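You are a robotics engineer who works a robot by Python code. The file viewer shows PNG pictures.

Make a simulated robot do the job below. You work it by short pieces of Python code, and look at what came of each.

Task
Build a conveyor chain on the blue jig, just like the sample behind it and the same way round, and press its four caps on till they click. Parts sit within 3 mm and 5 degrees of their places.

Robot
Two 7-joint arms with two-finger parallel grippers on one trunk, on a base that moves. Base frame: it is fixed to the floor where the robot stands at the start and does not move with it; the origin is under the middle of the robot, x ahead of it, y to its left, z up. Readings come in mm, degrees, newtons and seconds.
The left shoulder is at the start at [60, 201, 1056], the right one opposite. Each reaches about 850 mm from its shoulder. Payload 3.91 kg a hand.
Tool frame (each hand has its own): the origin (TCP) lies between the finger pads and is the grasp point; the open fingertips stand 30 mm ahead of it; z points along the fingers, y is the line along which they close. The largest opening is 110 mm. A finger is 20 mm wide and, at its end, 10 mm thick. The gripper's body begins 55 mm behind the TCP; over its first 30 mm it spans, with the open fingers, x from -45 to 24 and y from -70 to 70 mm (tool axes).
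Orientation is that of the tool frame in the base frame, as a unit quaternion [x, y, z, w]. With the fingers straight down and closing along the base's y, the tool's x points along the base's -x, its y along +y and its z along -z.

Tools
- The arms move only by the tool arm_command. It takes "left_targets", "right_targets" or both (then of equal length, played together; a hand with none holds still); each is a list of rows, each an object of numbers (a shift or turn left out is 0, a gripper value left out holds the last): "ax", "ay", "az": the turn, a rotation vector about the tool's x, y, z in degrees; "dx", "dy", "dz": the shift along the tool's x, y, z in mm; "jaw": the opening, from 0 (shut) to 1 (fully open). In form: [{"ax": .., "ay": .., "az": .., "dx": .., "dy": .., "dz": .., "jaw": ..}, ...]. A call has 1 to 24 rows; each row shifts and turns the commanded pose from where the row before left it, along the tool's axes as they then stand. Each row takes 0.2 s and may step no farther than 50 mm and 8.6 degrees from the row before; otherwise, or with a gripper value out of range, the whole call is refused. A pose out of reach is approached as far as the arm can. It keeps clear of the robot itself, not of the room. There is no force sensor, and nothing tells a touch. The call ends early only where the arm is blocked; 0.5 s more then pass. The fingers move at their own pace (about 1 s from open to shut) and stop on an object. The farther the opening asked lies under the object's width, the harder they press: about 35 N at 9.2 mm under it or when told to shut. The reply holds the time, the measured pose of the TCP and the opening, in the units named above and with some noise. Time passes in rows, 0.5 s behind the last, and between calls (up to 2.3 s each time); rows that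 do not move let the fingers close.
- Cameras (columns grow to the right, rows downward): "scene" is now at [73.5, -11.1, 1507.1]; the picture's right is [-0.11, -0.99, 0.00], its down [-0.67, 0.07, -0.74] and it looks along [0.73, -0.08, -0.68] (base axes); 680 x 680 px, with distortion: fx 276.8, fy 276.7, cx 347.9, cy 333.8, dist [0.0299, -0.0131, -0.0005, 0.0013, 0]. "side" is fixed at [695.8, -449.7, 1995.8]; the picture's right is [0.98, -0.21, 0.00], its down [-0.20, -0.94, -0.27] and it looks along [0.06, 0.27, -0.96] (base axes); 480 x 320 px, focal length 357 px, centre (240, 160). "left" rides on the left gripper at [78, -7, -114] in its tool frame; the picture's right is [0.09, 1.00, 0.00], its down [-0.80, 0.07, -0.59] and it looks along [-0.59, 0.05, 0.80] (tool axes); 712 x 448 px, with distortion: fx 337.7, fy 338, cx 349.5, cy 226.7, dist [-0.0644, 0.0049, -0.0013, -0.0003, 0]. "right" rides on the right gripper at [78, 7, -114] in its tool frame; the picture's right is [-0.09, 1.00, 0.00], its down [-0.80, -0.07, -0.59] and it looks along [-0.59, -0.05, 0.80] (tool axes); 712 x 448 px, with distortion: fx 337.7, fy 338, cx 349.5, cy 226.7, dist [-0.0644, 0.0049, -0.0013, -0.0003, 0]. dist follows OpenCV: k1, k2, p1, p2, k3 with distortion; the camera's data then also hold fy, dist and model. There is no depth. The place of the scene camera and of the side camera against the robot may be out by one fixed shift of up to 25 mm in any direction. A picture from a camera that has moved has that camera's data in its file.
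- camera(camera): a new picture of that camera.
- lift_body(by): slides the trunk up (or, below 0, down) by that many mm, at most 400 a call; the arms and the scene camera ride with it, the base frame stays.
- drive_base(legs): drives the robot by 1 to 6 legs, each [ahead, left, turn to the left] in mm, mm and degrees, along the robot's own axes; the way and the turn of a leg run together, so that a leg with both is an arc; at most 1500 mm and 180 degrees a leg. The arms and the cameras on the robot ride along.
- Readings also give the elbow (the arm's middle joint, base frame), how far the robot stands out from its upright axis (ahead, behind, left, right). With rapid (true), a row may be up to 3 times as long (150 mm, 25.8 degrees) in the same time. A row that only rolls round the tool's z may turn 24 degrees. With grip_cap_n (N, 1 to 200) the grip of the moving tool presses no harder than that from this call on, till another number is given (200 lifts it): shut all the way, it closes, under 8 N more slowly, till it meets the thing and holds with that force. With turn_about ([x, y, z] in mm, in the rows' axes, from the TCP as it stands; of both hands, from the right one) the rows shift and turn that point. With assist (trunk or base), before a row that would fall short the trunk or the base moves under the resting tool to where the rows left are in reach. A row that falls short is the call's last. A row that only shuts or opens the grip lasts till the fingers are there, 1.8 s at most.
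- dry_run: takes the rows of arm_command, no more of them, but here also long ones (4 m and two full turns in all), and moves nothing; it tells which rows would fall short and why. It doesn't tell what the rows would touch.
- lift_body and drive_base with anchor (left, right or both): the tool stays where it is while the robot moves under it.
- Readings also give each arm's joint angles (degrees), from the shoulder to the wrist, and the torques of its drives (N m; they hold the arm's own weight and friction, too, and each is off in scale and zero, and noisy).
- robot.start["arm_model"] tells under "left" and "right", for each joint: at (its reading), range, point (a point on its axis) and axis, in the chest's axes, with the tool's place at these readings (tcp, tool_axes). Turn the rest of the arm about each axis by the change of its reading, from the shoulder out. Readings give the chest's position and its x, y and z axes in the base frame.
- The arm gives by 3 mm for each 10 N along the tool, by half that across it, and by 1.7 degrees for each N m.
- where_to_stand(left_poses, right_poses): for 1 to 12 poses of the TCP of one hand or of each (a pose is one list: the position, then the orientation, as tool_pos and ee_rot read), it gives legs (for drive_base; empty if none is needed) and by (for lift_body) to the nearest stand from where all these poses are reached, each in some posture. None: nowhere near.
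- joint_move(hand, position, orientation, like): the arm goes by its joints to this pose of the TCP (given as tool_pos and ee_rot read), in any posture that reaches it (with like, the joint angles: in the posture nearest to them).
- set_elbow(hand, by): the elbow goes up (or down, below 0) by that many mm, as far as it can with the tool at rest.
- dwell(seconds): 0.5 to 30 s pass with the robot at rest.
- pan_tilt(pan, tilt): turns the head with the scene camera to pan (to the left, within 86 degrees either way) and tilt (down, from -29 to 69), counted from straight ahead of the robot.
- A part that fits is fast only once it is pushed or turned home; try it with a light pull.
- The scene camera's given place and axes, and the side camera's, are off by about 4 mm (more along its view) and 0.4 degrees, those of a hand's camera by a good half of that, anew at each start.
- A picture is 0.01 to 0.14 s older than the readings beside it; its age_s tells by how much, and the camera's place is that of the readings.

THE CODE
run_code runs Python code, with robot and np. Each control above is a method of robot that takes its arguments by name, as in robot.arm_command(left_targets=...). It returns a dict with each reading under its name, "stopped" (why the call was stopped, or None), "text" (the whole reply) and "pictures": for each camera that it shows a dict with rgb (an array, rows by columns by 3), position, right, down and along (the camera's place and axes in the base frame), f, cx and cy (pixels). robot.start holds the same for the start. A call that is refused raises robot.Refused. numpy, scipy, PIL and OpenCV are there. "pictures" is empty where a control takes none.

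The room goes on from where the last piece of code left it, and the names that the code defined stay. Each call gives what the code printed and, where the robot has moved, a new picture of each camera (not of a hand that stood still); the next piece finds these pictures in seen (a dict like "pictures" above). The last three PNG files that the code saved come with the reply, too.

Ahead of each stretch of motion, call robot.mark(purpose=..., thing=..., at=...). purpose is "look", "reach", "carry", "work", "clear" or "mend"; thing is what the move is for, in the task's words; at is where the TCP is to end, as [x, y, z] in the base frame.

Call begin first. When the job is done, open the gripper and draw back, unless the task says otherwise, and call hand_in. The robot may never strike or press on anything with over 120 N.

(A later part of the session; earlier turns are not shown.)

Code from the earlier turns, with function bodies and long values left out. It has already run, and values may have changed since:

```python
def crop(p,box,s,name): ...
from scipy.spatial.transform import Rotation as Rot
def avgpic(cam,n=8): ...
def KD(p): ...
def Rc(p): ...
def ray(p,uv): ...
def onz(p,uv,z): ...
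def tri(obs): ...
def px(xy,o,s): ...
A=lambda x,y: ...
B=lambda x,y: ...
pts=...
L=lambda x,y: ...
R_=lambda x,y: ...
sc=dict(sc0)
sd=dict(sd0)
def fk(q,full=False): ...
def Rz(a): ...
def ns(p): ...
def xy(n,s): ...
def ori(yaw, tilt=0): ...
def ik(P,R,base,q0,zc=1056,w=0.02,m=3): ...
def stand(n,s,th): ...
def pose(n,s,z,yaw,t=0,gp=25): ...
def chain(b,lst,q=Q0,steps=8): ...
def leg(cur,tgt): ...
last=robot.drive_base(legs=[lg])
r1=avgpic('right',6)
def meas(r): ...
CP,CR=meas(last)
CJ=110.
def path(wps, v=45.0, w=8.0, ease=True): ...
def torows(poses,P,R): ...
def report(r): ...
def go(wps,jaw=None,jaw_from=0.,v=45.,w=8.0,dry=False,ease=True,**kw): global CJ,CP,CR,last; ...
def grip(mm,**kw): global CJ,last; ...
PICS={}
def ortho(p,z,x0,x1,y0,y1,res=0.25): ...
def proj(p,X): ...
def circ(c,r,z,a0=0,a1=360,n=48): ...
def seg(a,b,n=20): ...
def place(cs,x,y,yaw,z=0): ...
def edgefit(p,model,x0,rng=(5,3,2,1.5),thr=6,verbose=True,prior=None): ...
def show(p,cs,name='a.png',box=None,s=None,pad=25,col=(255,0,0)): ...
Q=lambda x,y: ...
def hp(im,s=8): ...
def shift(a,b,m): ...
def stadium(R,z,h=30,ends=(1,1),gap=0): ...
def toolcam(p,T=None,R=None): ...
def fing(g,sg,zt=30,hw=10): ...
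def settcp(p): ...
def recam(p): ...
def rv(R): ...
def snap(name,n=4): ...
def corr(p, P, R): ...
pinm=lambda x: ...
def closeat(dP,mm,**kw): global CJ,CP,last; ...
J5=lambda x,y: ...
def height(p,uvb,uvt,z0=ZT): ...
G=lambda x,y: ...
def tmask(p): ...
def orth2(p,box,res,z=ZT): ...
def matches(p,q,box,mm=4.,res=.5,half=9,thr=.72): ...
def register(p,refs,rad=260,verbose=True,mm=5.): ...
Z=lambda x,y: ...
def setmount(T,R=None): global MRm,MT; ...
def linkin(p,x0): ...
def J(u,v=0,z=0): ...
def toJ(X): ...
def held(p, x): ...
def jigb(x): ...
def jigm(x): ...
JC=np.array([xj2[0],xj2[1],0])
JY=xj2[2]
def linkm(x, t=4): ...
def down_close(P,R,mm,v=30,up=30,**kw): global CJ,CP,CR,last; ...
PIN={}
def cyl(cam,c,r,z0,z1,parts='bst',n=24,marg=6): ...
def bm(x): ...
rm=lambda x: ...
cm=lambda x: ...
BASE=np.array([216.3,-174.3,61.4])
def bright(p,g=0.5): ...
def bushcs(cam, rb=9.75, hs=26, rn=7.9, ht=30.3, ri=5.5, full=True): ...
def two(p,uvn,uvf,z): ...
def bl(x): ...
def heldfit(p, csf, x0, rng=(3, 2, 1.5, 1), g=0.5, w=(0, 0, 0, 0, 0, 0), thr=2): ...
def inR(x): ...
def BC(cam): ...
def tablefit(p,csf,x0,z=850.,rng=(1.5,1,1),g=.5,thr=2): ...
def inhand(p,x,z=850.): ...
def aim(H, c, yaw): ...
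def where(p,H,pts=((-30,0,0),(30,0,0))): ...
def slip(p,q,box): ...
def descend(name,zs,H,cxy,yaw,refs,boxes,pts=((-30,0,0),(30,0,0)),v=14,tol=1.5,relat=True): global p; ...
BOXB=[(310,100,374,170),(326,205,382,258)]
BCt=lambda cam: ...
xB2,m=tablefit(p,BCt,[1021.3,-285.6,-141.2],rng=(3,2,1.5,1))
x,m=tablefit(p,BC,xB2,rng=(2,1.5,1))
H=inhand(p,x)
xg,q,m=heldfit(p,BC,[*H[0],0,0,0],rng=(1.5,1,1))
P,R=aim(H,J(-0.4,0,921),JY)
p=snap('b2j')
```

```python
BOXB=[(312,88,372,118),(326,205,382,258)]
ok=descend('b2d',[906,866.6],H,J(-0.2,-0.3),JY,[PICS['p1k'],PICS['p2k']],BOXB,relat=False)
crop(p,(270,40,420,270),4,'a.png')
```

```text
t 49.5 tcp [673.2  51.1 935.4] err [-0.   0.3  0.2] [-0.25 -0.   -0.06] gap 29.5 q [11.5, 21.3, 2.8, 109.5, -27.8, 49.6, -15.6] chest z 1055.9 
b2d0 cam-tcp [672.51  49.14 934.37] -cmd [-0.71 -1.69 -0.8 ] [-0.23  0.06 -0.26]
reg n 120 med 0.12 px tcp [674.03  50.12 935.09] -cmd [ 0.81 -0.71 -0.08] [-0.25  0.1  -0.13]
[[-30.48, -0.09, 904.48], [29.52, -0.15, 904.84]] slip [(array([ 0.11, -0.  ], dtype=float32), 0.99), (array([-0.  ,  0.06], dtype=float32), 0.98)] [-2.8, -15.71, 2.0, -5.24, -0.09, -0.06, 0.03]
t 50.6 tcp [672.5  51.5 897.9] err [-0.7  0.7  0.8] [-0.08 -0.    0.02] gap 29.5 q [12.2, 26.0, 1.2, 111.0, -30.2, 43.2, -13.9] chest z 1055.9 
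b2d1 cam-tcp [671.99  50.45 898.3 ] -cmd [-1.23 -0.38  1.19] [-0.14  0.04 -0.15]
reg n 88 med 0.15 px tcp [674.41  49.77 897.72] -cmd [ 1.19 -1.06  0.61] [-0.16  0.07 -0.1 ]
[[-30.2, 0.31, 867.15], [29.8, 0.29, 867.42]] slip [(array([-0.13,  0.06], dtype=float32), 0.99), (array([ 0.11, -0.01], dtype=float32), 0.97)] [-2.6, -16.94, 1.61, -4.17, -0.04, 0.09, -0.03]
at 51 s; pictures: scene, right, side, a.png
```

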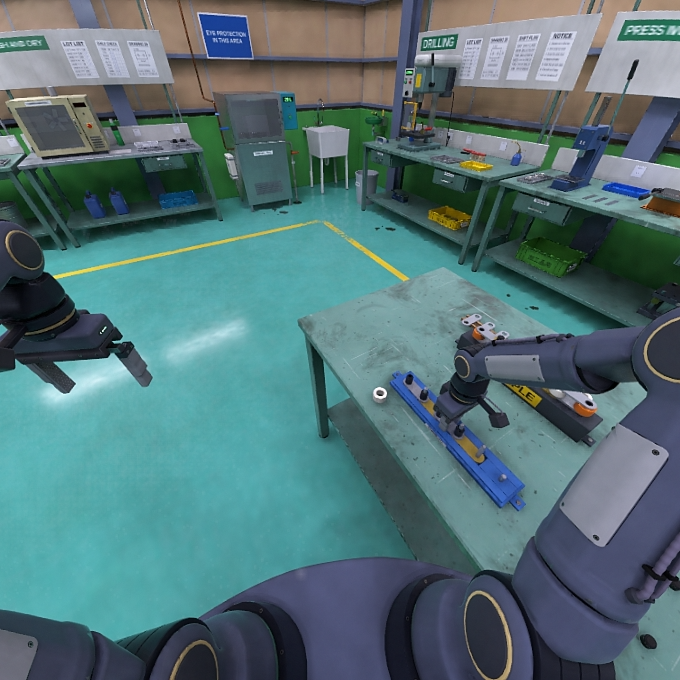

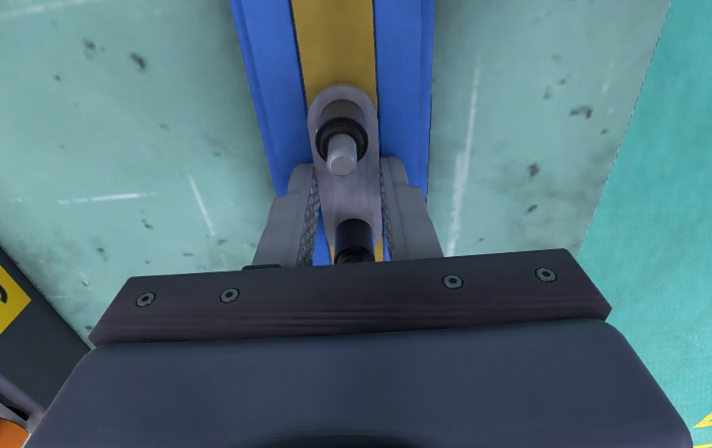

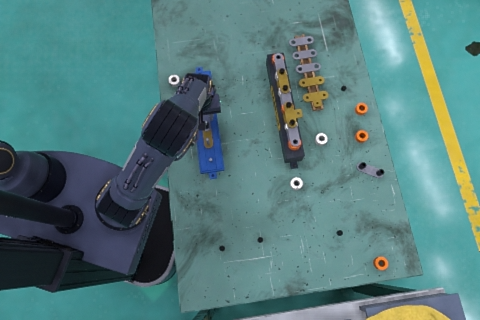

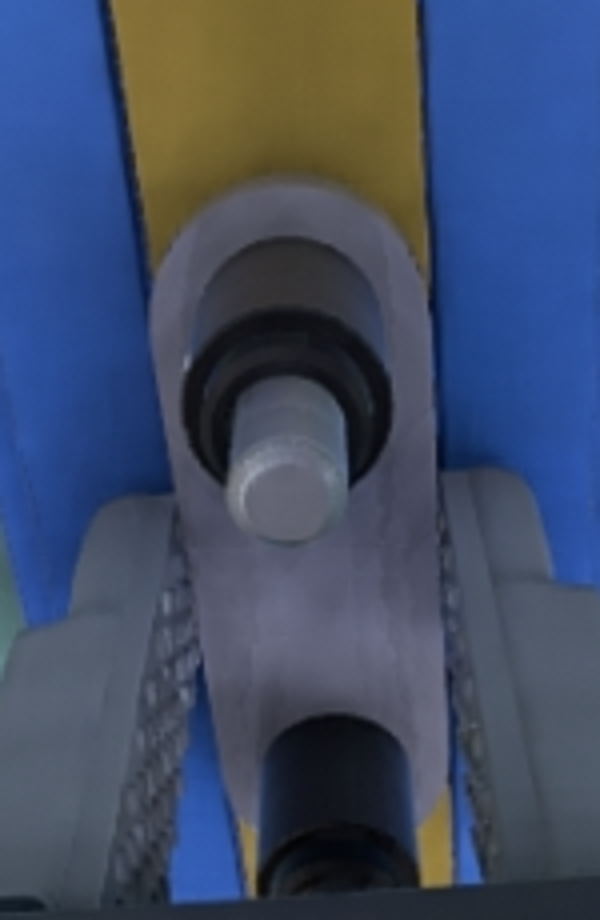

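```python
robot.mark(purpose='clear',thing='second grey bush link',at=CP.round().tolist());grip(44)
p=snap('b2m');register(p,[PICS['p1k'],PICS['p2k'],PICS['b2d1']])
x,m=tablefit(p,BC,[*J(0)[:2],JY],z=866,rng=(2,1.5,1));print(toJ([x[0],x[1],0]).round(2));xB2j=x
m=lambda x:place([seg([-14,15*s,866],[18,15*s,866],24) for s in(-1,1)]+[circ((-30,0),x[3],912.1)],*x[:3])
x=edgefit(p,m,[*J(59.8)[:2],JY,4.8],rng=(1.5,1,1));show(p,m(x),'b.png',pad=20)
PIN[4],PIN[5]=[np.r_[(np.r_[x[:2],0]+Rz(x[2])@[u,0,0])[:2],0] for u in(-30,30)];print({k:toJ(v).round(2) for k,v in PIN.items()})
def tp(X,yaw,t,gp=20):
    R=ori(yaw,t);return np.array(X,float)-R[:,2]*gp,R
wp=[(CP+[0,0,60],CR),([860,-190,1000],ori(-68,12)),tp([1144,-216,925],-34,35)]
go(wp+[tp([1144,-216,868],-34,35)],dry=True)
print(ik(*tp([1144,-216,868],-34,35),BASE,np.array([56,56,11,39,-56,51,-115.])))
```

```text
t 51.2 tcp [672.3  51.5 898.4] err [-0.9  0.7  1.3] [-0.25 -0.   -0.06] gap 44.5 q [12.2, 25.9, 1.2, 110.9, -30.2, 43.3, -14.0] chest z 1055.9 
b2m cam-tcp [672.77  48.53 899.63] -cmd [-0.45 -2.3   2.52] [-0.19 -0.01 -0.2 ]
reg n 87 med 0.13 px tcp [674.15  49.72 898.25] -cmd [ 0.94 -1.11  1.14] [-0.22  0.09 -0.11]
fit [674.16  49.7  -93.51] n 197/246 med|e| 0.31 px
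[-0.21  0.05  0.  ]
fit [670.31  -9.86 -93.51   4.72] n 79/96 med|e| 0.17 px
{2: array([-89.7 ,   0.35,   0.  ]), 3: array([-29.71,  -0.37,   0.  ]), 4: array([29.48, -0.16,  0.  ]), 5: array([89.48, -0.2 ,  0.  ]), 1: array([-150.,    0.,    0.]), 6: array([150.,  -0.,   0.])}
18 rows every row is in reach
(array([  56.15510808,   57.76213625,   11.31192963,   34.85954101,  -55.49658155,   52.5129596 , -116.56232109]), np.float64(0.0018636929526399937), array([ 747.6650326 , -215.82055891, 1144.33339862]))
at 51 s; pictures: scene, right, side, b.png
```

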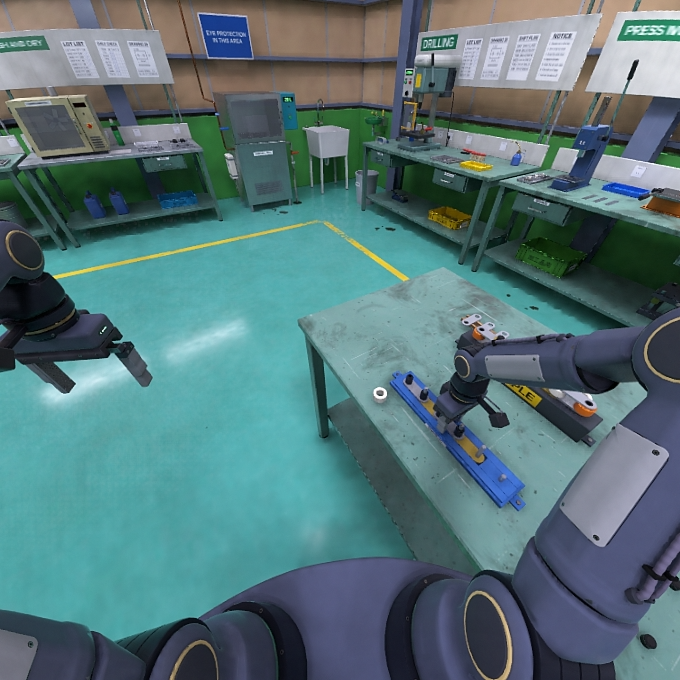

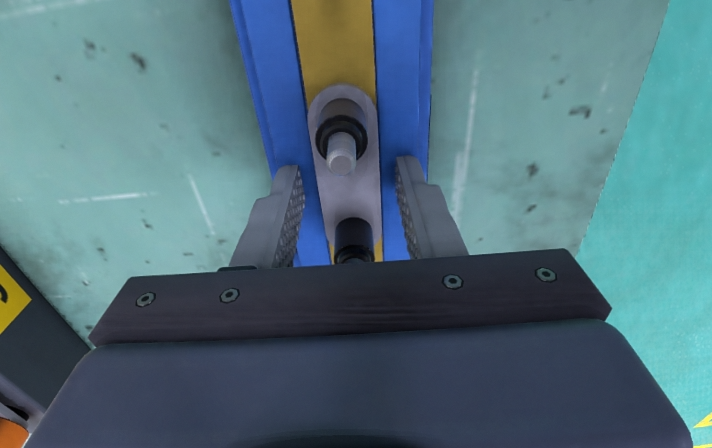

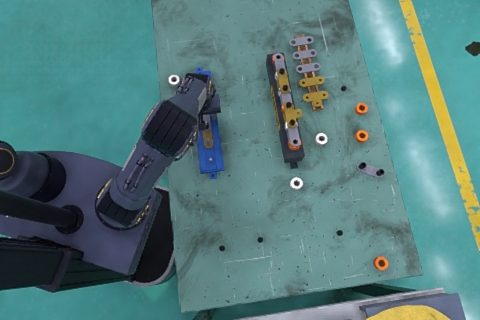

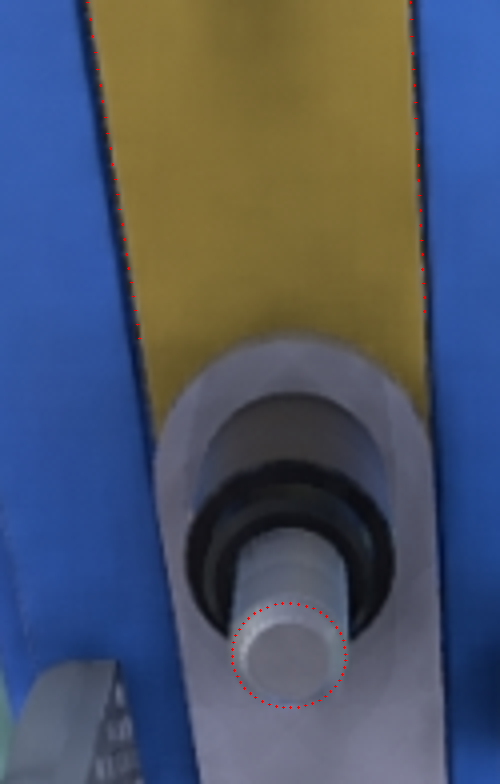

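```python
def boxpts(x,y,z,d=12):
    g=np.stack(np.meshgrid(*[np.linspace(a,b,max(2,int((b-a)/d)+2)) for a,b in(x,y,z)]),-1).reshape(-1,3);return g
def handpts(gap):
    f=np.vstack([boxpts((-10,10),sorted((s*gap/2,s*(gap/2+10))),(5,30),6) for s in(-1,1)]+[boxpts((-12,12),sorted((s*gap/2,s*(gap/2+20))),(-55,5),8) for s in(-1,1)])
    return {'fing':f,'body':boxpts((-45,24),(-72,72),(-125,-55)),'cam':boxpts((55,110),(-20,35),(-150,-95)),'wrist':boxpts((-50,50),(-55,55),(-255,-125))}
OBS={'sample':((-185,185),(243,297),(800,950)),'sampletop':((-110,110),(252,315),(800,969)),'chain':((-165,165),(-19,19),(800,898)),'pins':((-96,96),(-6,6),(800,915))}
def clear(wps,gap=None,skip=()):
    poses,_=path(wps,v=12,w=3);out={}
    for P,R in poses:
        for k,pt in handpts(CJ if gap is None else gap).items():
            X=(pt@R.T+P-JC)@Rz(JY)
            for o,b in OBS.items():
                b=np.array(b);d=np.linalg.norm(np.maximum(0,np.maximum(b[:,0]-X,X-b[:,1])),axis=1).min();out[k,o]=min(out.get((k,o),1e9),d)
            out[k,'table']=min(out.get((k,'table'),1e9),X[:,2].min()-850)
    print({k[0]+'-'+k[1]:round(float(v)) for k,v in out.items() if v<45})
print([toJ(tri([(sc,A(*pts[k][0])),(sd,B(*pts[k][1]))])[0]+[5,4,0]).round() for k in('S1','S6')])
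clear(wp+[tp([1144,-216,868],-34,35)])
robot.mark(purpose='reach',thing='third grey bush link',at=[1134,-210,884])
go(wp,jaw=38,jaw_from=1)
p=snap('b3h');crop(p,(240,0,460,270),4,'a.png')
```

```text
[array([-151.,  269.,  950.]), array([148., 270., 948.])]
{'fing-sample': 32, 'fing-chain': 2, 'fing-pins': 15, 'fing-table': 4, 'body-pins': 44}
t 55.4 tcp [1133.8 -207.9  944. ] err [-0.7  1.7  2.6] [ 0.18  0.12 -0.11] gap 38.6 q [49.6, 52.1, -7.2, 34.9, -35.0, 53.7, -124.7] chest z 1056.6 
b3h cam-tcp [1132.59 -210.58  940.88] -cmd [-1.9 -1.  -0.5] [ 0.15  0.11 -0.14]
at 55 s; pictures: scene, right, side, a.png
```

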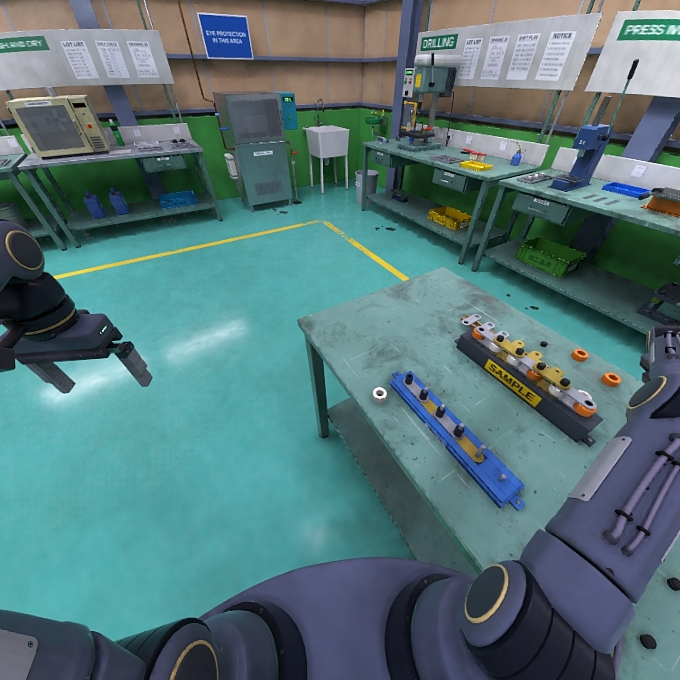

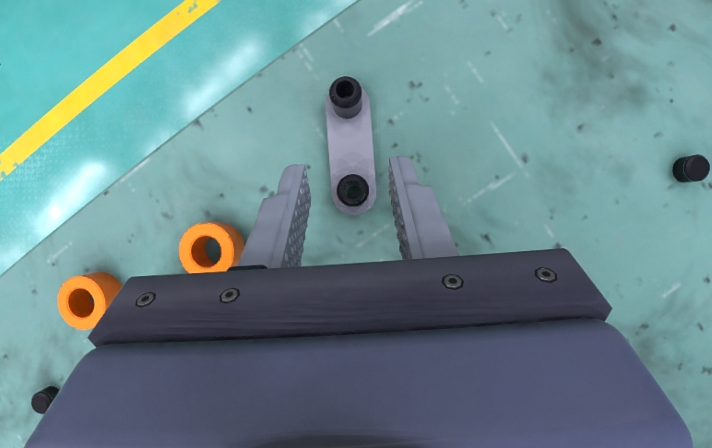

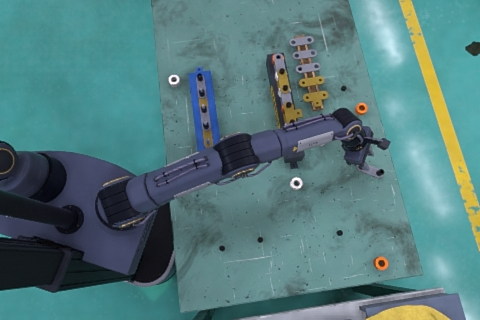

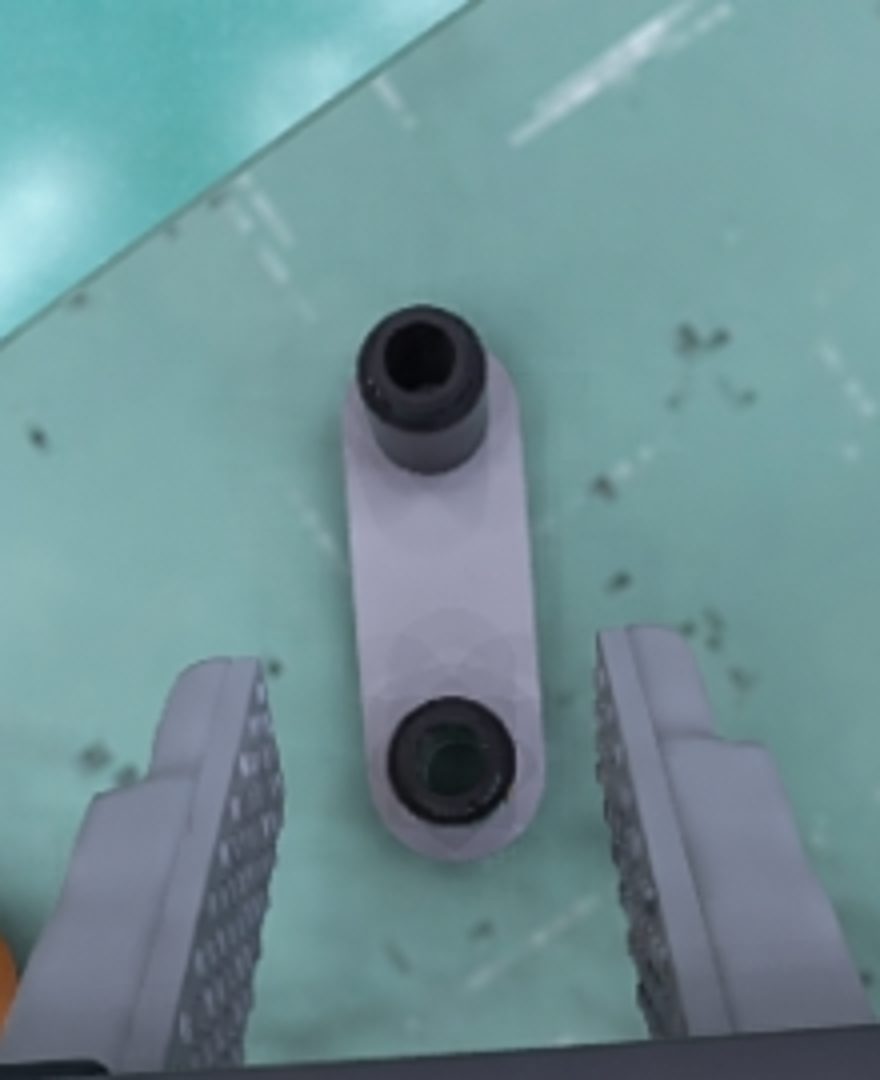

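```python
register(p,[PICS['b2h'],PICS['b2g'],PICS['p2h'],r1])
def BT(cam):
    rb,hs,ht,ri=9.83,26.9,31.9,5.27
    cs=[seg([-30,15*s,4],[26,15*s,4],30) for s in(-1,1)]+[circ((-30,0),15,4,92,268,30)]
    return cs+cyl(cam,np.array([30,0.]),rb,4,hs,'bsT')+[circ((30,0),ri,ht,n=30),circ((-30,0),rb,hs,0,352,40)]
x0=two(p,px((420,357),(240,0),4),px((452,762),(240,0),4),881.9)
def m(x):
    cam=Rz(-x[2])@(p['position']-[x[0],x[1],x[3]]);return place(BT(cam),*x)
x=edgefit(bright(p),m,[*x0,850],rng=(2,1.5,1),thr=2);show(bright(p),m(x),pad=15)
xB3,m=tablefit(p,BT,x[:3])
```

```text
reg n 94 med 0.18 px tcp [1133.35 -208.65  942.22] -cmd [-1.14  0.94  0.83] [ 0.01  0.18 -0.21]
pitch 60.35
fit [1170.8  -234.15  -34.01  849.41] n 248/256 med|e| 0.13 px
fit [1170.67 -234.09  -34.01] n 249/256 med|e| 0.15 px
at 55 s; pictures: a.png
```

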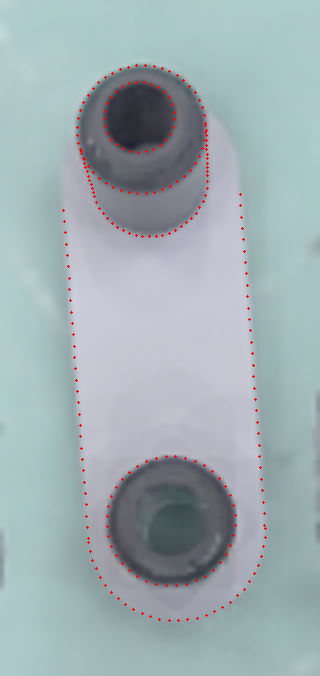

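```python
nb=np.r_[xB3[:2],870.6]-Rz(xB3[2])@[30,0,0]
P,R=corr(p,*tp(nb,xB3[2],35))
down_close(P,R,8)
p=snap('b3g');register(p,[PICS['b3h']])
def BG(cam):
    rb,hs,ht,ri=9.83,26.9,31.9,5.27
    cs=[seg([-12,15*s,4],[22,15*s,4],24) for s in(-1,1)]
    return cs+cyl(cam,np.array([30,0.]),rb,4,hs,'bsT')+[circ((30,0),ri,ht,n=30),circ((-30,0),ri,ht,n=30),circ((-30,0),rb,hs,-60,60,16),circ((-30,0),rb,hs,120,240,16)]
x,m=tablefit(p,BG,xB3,rng=(3,2,1.5,1));show(bright(p),m(x),pad=25);H=inhand(p,x)
def toinx(H): return np.r_[H[0],Rot.from_matrix(np.diag([1,-1,-1.])@H[1]).as_euler('ZYX',degrees=True)]
print(toinx(H).round(2));xg,q,m=heldfit(p,BG,toinx(H),rng=(1.5,1,1))
```

```text
t 57.1 tcp [1136.6 -211.6  887.3] err [-0.8  0.2  1.1] [-0.38  0.01  0.06] gap 18.5 q [50.6, 56.9, -8.4, 35.6, -36.0, 48.1, -121.8] chest z 1056.6 
b3g cam-tcp [1136.01 -212.45  886.48] -cmd [-1.42 -0.62  0.33] [-0.3  -0.07  0.08]
reg n 45 med 0.09 px tcp [1136.27 -210.54  886.69] -cmd [-1.16  1.29  0.54] [-0.39  0.01  0.01]
fit [1170.8  -233.91  -34.3 ] n 226/236 med|e| 0.17 px
[12.76  0.06 54.05 -0.62 35.36 -0.12]
fit [12.76 -0.   54.84 -0.63 34.63  0.  ] n 225/236 med|e| 0.15 px
at 57 s; pictures: scene, right, side, a.png
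```

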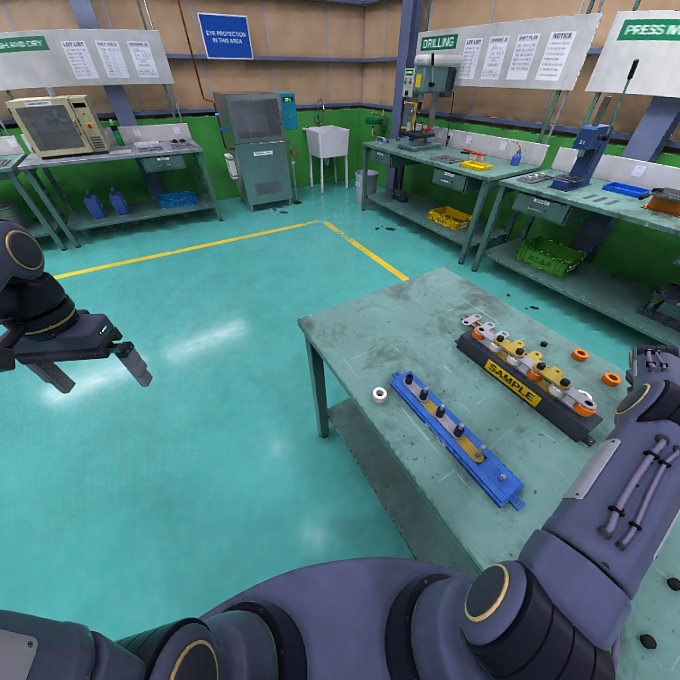

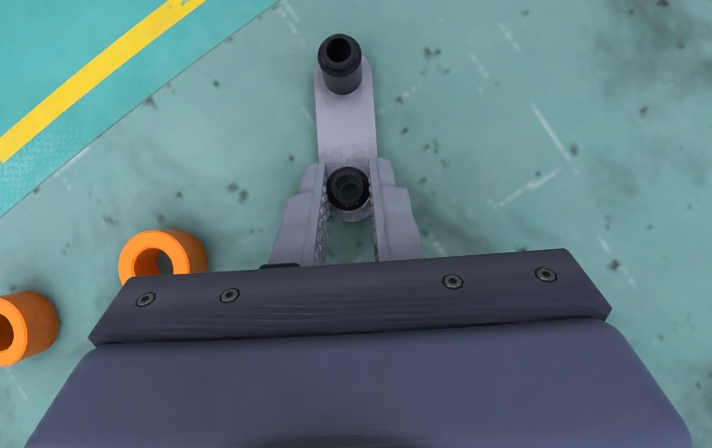

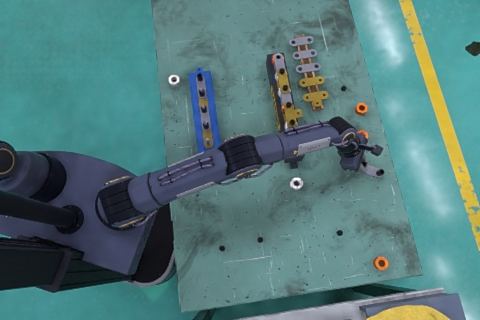

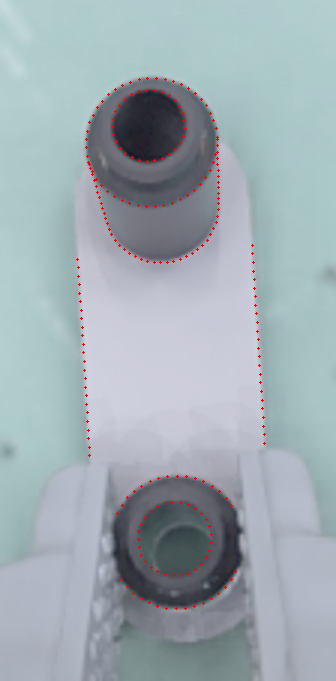

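```python
def aimw(c,yaw): return aim(H,c,yaw)
wp=[(CP+[-8,0,55],CR),aimw([950,-260,975],-55),aimw(J(150,60,965),-85),aimw(J(119.8,0,926)+[-.6,1,0],JY)]
clear(wp+[aimw(J(119.8,0,866),JY)],gap=19);go(wp+[aimw(J(119.8,0,866),JY)],dry=True)
robot.mark(purpose='carry',thing='third grey bush link',at=aimw(J(119.8,0,866),JY)[0].round().tolist())
go(wp)
p=snap('b3j');register(p,[PICS['p2j'],PICS['p2k'],PICS['p1h'],r1])
xh,q,m=heldfit(p,BG,xg,rng=(3,2,1.5,1));show(q,m(xh),pad=40);print(where(p,H))
```

```text
{'fing-chain': 0, 'fing-pins': 3, 'fing-table': 12, 'body-chain': 23, 'body-pins': 6}
17 rows every row is in reach
t 61.1 tcp [667.  -26.9 963.4] err [-1.6  0.6  0.7] [0.29 0.2  0.11] gap 18.5 q [0.1, 27.5, -8.3, 103.2, -32.0, 82.8, -14.6] chest z 1056.4 
b3j cam-tcp [668.04 -28.39 965.33] -cmd [-0.58 -0.93  2.63] [ 0.29  0.23 -0.  ]
reg n 152 med 0.12 px tcp [669.23 -27.43 963.26] -cmd [0.61 0.03 0.57] [0.22 0.17 0.02]
fit [12.58  0.07 55.   -0.53 34.52 -0.02] n 231/236 med|e| 0.17 px
[[ 88.63  -0.16 926.52]
 [148.63  -0.14 926.3 ]]
at 61 s; pictures: scene, right, side, a.png
```

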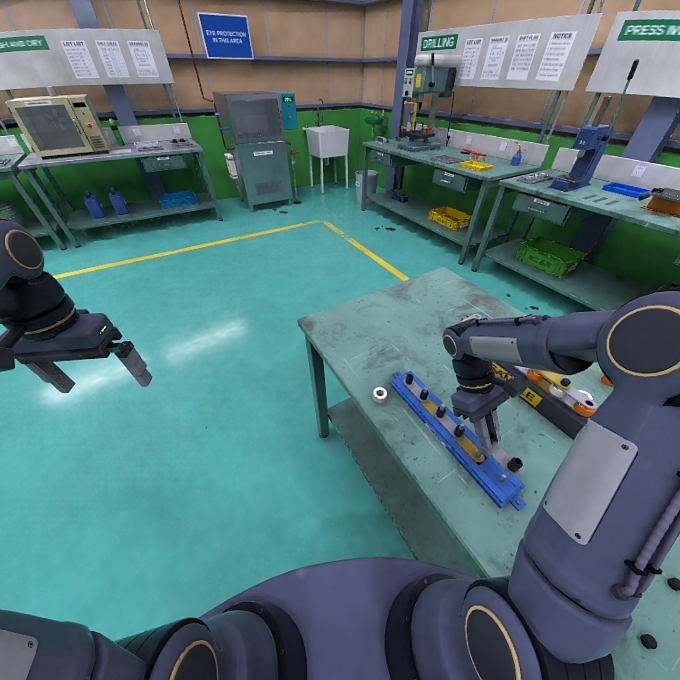

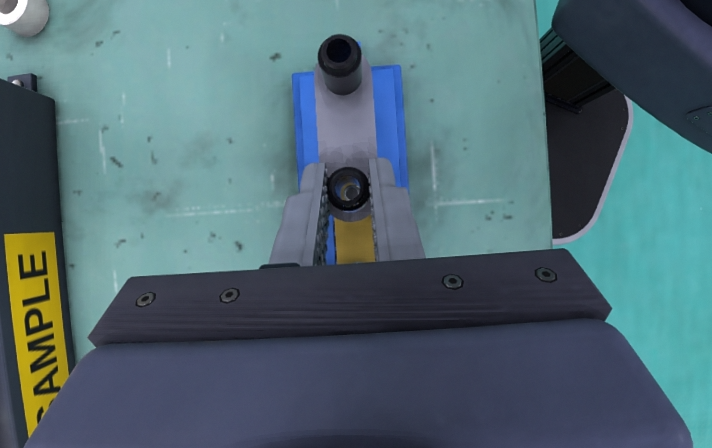

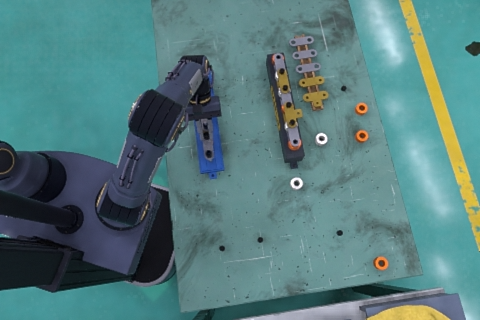

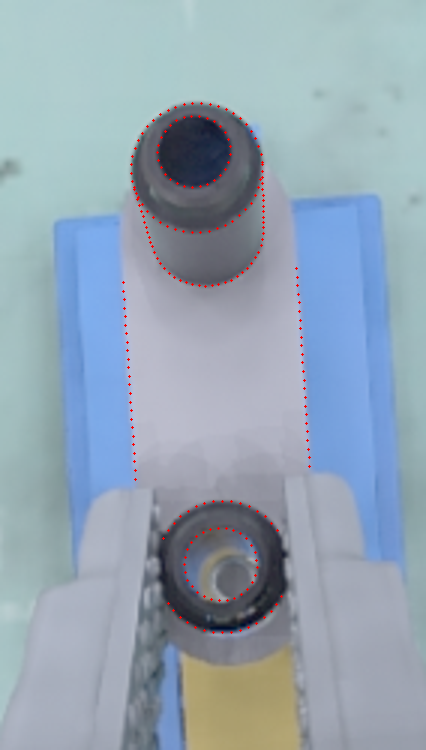

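```python
q=PICS['p1d']
m=lambda x:[cyl(r1['position'],x[:2],x[2],866,x[3],'T'),cyl(q['position'],x[:2],x[2],866,x[3]-1,'bs')]
x=edgefit([r1,q],m,[*J(150)[:2],4.9,885],rng=(2,1.5,1),thr=2);print(toJ([x[0],x[1],0]).round(2))
BOXB=[(312,28,372,100),(326,160,372,215)]
ok=descend('b3d',[916.5],H,J(119.7,-0.15),JY,[PICS['p2k']],BOXB[:1])
crop(bright(p),(320,160,380,220),12,'a.png')
```

```text
fit [664.67 -99.16   4.62 887.39] n 94/96 med|e| 0.15 px
[148.95  -0.4    0.  ]
t 61.7 tcp [666.8 -29.3 952.8] err [-1.7 -0.9  0.2] [ 0.23 -0.19  0.23] gap 18.5 q [0.3, 28.7, -8.6, 104.0, -32.5, 80.9, -13.6] chest z 1056.4 
b3d0 cam-tcp [667.58 -30.29 953.59] -cmd [-0.88 -1.9   0.96] [ 0.18 -0.08  0.01]
reg n 113 med 0.11 px tcp [668.73 -28.94 952.09] -cmd [ 0.27 -0.56 -0.54] [ 0.14 -0.04  0.06]
[[90.35, -0.31, 915.41], [150.35, -0.27, 915.48]] slip [(array([0.03, 0.08], dtype=float32), 0.99)] [-2.8, -16.37, 0.96, -4.37, -0.31, 1.19, -0.04]
at 62 s; pictures: scene, right, side, a.png
```

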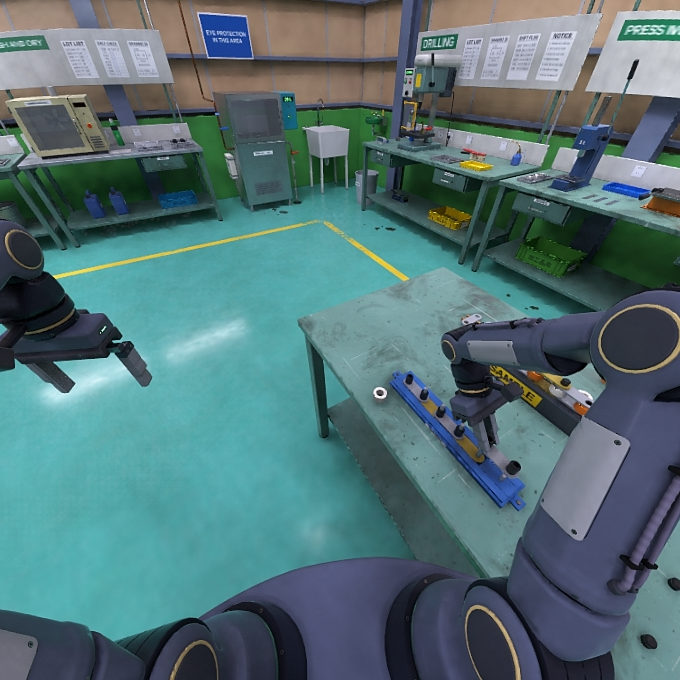

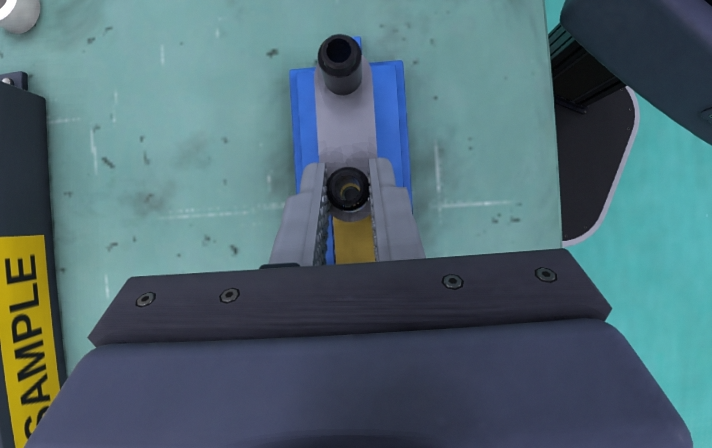

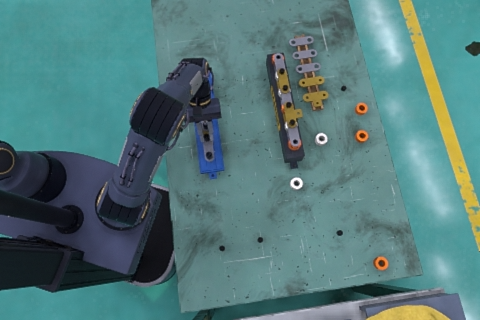

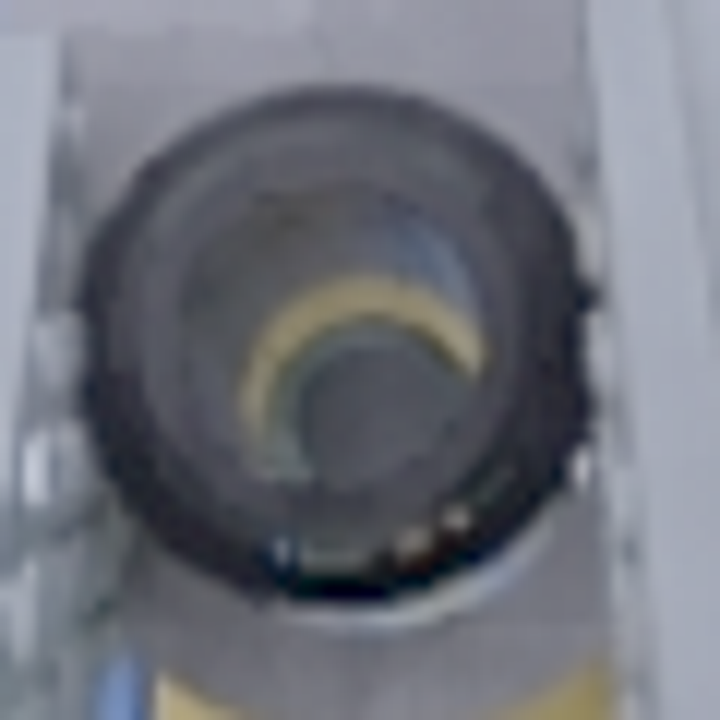

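```python
ok=descend('b3e',[893,867],H,J(119.45,-0.2),JY,[PICS['p2k']],BOXB[:1],relat=True)
crop(bright(p),(290,20,410,240),5,'a.png')
```

```text
t 62.8 tcp [667.  -28.2 931.3] err [-1.8 -0.7  1.1] [ 0.16 -0.14  0.01] gap 18.5 q [1.3, 31.4, -8.9, 104.4, -33.0, 77.6, -12.8] chest z 1056.4 
b3e0 cam-tcp [668.51 -30.43 931.79] -cmd [-0.26 -2.88  1.56] [ 0.09 -0.26 -0.  ]
reg n 102 med 0.12 px tcp [669.83 -28.47 930.45] -cmd [ 1.06 -0.93  0.22] [ 0.14 -0.26  0.04]
[[89.77, 0.74, 893.75], [149.77, 0.73, 893.74]] slip [(array([-0.01,  0.23], dtype=float32), 0.94)] [-3.25, -16.18, 1.03, -3.67, -0.31, 1.17, 0.02]
t 63.9 tcp [667.6 -28.  904. ] err [-0.4 -0.8  0.5] [-0.35 -0.04 -0.1 ] gap 18.5 q [2.3, 35.2, -9.3, 104.6, -33.4, 74.0, -11.7] chest z 1056.4 
b3e1 cam-tcp [667.82 -27.37 904.78] -cmd [-0.16 -0.2   1.3 ] [-0.23 -0.23  0.11]
reg n 96 med 0.12 px tcp [669.02 -27.89 903.52] -cmd [ 1.04 -0.72  0.04] [-0.2  -0.21  0.03]
[[89.46, -0.25, 866.9], [149.46, -0.26, 867.25]] slip [(array([ 0.07, -0.22], dtype=float32), 0.85)] [-3.3, -17.02, 1.14, -3.29, -0.21, 1.2, 0.03]
at 64 s; pictures: scene, right, side, a.png
```

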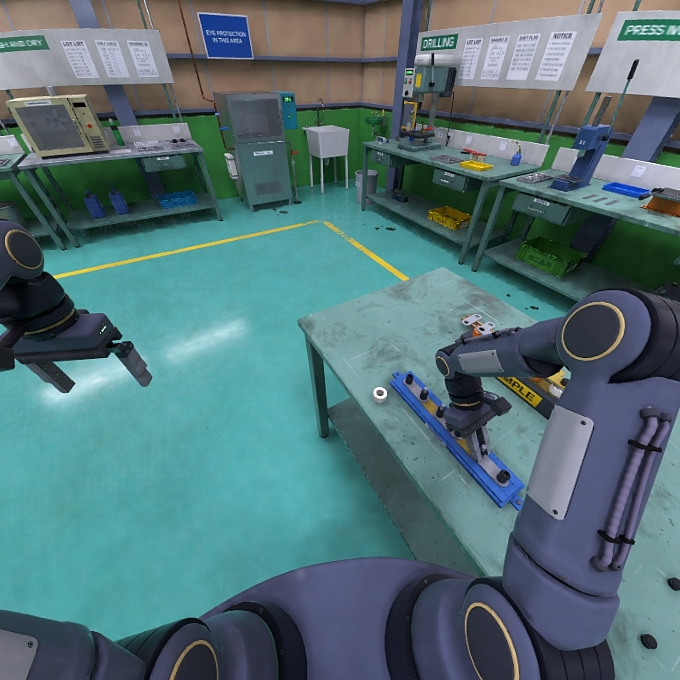

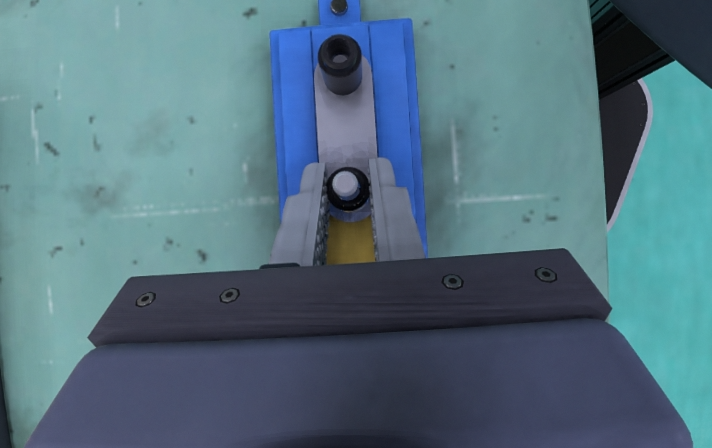

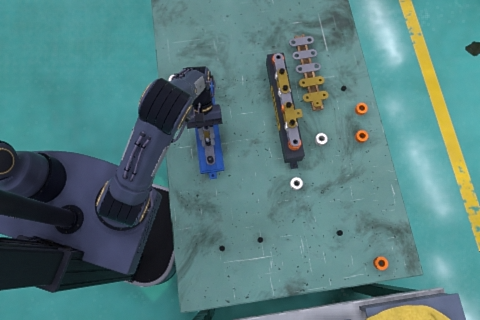

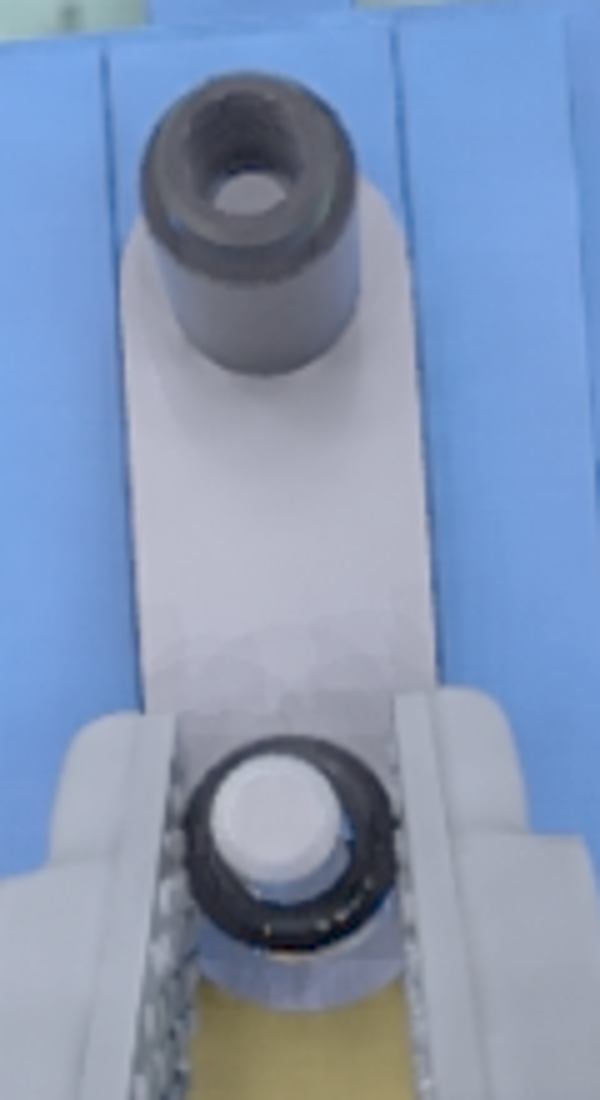

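```python
robot.mark(purpose='clear',thing='third grey bush link',at=CP.round().tolist());grip(40)
p=snap('b3m');register(p,[PICS['p2k'],PICS['b3e1']])
def BGj(cam):
    rb,hs,ht,ri=9.83,26.9,31.9,5.27
    return [seg([-30,15*s,4],[22,15*s,4],24) for s in(-1,1)]+cyl(cam,np.array([30,0.]),rb,4,hs,'bsT')+[circ((30,0),ri,ht,n=30),circ((-30,0),rb,hs,0,352,40)]
x,m=tablefit(p,BGj,[*J(119.5)[:2],JY],z=866,rng=(2,1.5,1));show(bright(p),m(x),'b.png',pad=20)
BU={}
def setbu(a,b,x): BU[a],BU[b]=[np.r_[(np.r_[x[:2],0]+Rz(x[2])@[u,0,0])[:2],0] for u in(-30,30)]
setbu(5,6,x);setbu(3,4,xB2j);setbu(1,2,[681.62,169.3,-93.66]);print({k:toJ(v).round(2).tolist() for k,v in BU.items()})
wp=[(CP+[0,0,50],CR),tp([880,-300,975],-62,37),tp([1114,-520,918],-40,38,22.6)]
clear(wp[:]+[tp([1114,-520,863.5],-40,38,22.6)],gap=56);go(wp+[tp([1114,-520,863.5],-40,38,22.6)],dry=True)
robot.mark(purpose='reach',thing='orange roller',at=[1103,-511,881])
go(wp,jaw=56,jaw_from=1)
p=snap('o3h');register(p,[PICS['b3h'],PICS['b2h'],PICS['p2h']]);crop(p,(270,100,430,270),5,'a.png')
```

```text
t 65.0 tcp [667.2 -28.  904.1] err [-0.8 -0.8  0.6] [ 0.07  0.06 -0.05] gap 39.7 q [2.4, 35.1, -9.2, 104.6, -33.3, 74.0, -12.0] chest z 1056.4 
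b3m cam-tcp [668.23 -27.71 904.94] -cmd [ 0.25 -0.54  1.47] [-0.07  0.01  0.06]
reg n 93 med 0.13 px tcp [668.68 -27.92 903.59] -cmd [ 0.7  -0.75  0.11] [-0.02  0.01  0.05]
fit [666.53 -69.82 -93.42] n 205/214 med|e| 0.18 px
{5: [89.55, -0.36, 0.0], 6: [149.55, -0.3, 0.0], 3: [-30.21, 0.06, 0.0], 4: [29.79, 0.03, 0.0], 1: [-150.04, 0.33, 0.0], 2: [-90.04, 0.14, 0.0]}
{'fing-chain': 7, 'fing-pins': 20, 'fing-table': 2, 'body-chain': 31, 'body-pins': 14}
19 rows every row is in reach
t 69.7 tcp [1102.7 -510.7  937.3] err [-0.6  0.4  1.5] [ 0.04 -0.27  0.09] gap 55.9 q [80.7, 50.0, -0.3, 33.9, -21.8, 41.6, -149.0] chest z 1055.1 
o3h cam-tcp [1103.12 -513.11  936.79] -cmd [-0.22 -2.05  0.98] [-0.04 -0.22  0.17]
reg n 17 med 0.30 px tcp [1102.97 -510.49  937.14] -cmd [-0.37  0.57  1.33] [-0.06 -0.19  0.2 ]
at 70 s; pictures: scene, right, side, b.png, a.png
```

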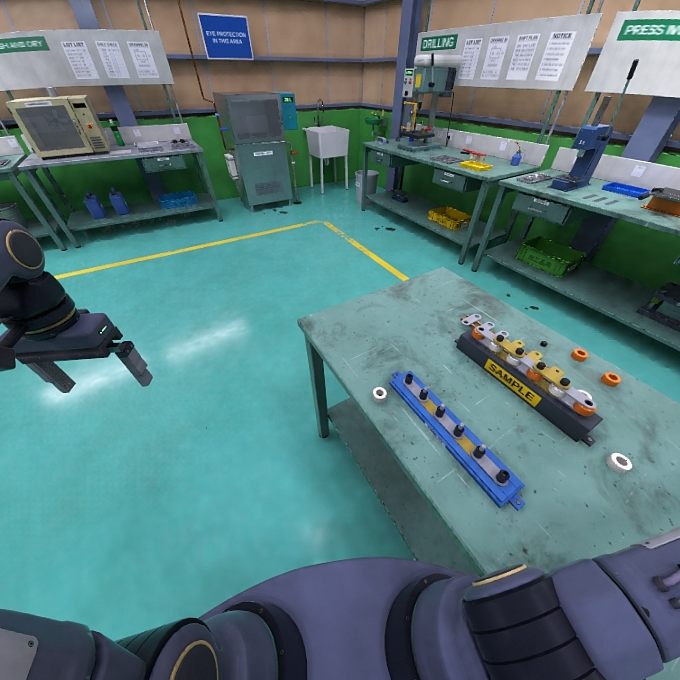

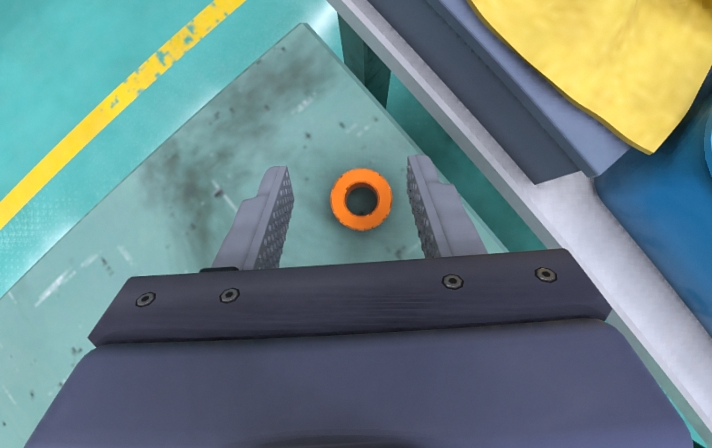

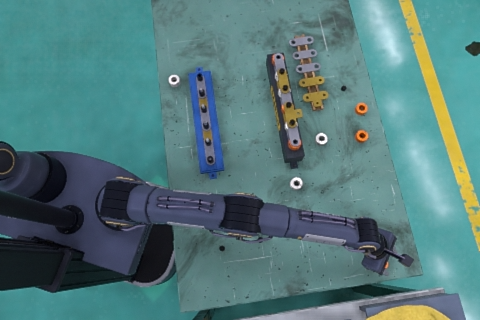

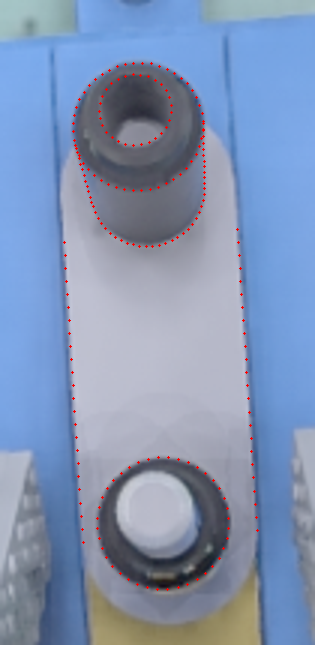

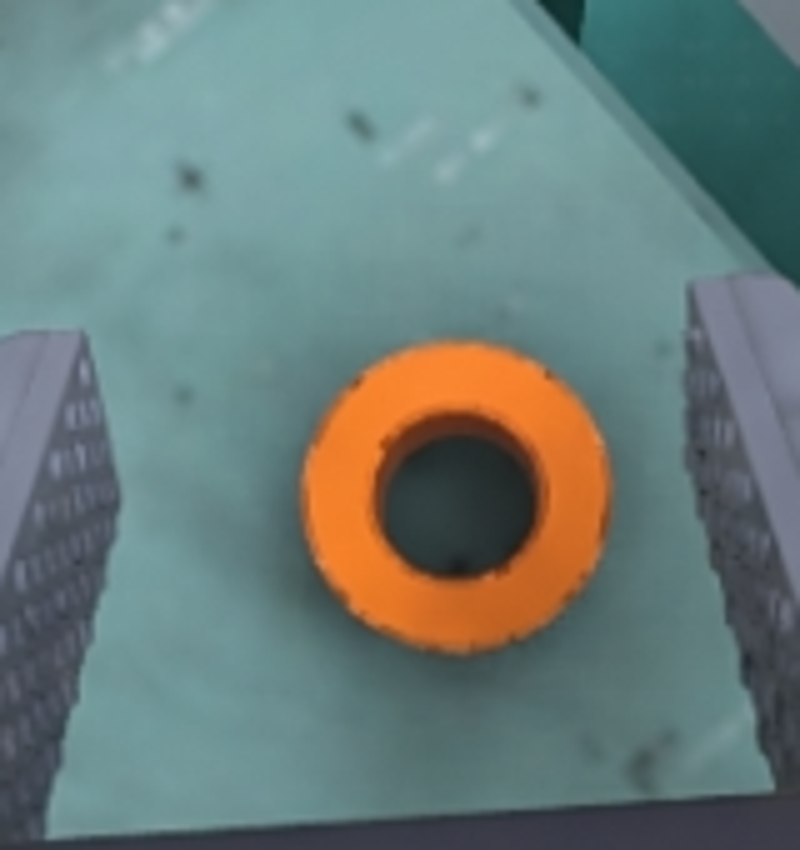

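```python
def rollfit(p,uv=None,c0=None,z=869.6,rng=(3,2,1.5,1),arcs=((0,352),)):
    c0=onz(p,uv,z)[0,:2] if c0 is None else c0
    m=lambda x:[circ(x[:2],x[2],z,a,b,int((b-a)/6)) for a,b in arcs]+[circ(x[:2],x[3],z,0,352,48)]
    x=edgefit(p,m,[*c0[:2],19.05,10.4],rng=rng,thr=4);return x,m
x,m=rollfit(p,(361,199));show(p,m(x),'b.png',pad=10)
P,R=corr(p,*tp([x[0],x[1],863.6],-40,38,22.6))
down_close(P,R,26)
p=snap('o3g');register(p,[PICS['o3h']])
x,m=rollfit(p,c0=x[:2]);show(p,m(x),'a.png',pad=20);H=inhand(p,[x[0],x[1],-40]);print(toinx(H).round(2))
```

```text
fit [1110.42 -522.83   19.04   10.39] n 96/106 med|e| 0.11 px
t 71.9 tcp [1099.3 -514.9  880.8] err [-0.8 -0.4  0.7] [-0.   -0.01 -0.03] gap 37.0 q [80.9, 54.4, -1.6, 35.1, -22.6, 36.4, -146.6] chest z 1055.1 
o3g cam-tcp [1100.35 -516.65  881.5 ] -cmd [ 0.21 -2.19  1.42] [ 0.    0.03 -0.06]
reg n 32 med 0.09 px tcp [1099.58 -514.52  881.7 ] -cmd [-0.55 -0.06  1.62] [-0.06  0.    0.01]
fit [1111.08 -524.12   19.25   10.45] n 98/106 med|e| 0.10 px
[-7.62 -0.16 34.22  0.24 37.85  0.28]
at 72 s; pictures: scene, right, side, b.png, a.png
```

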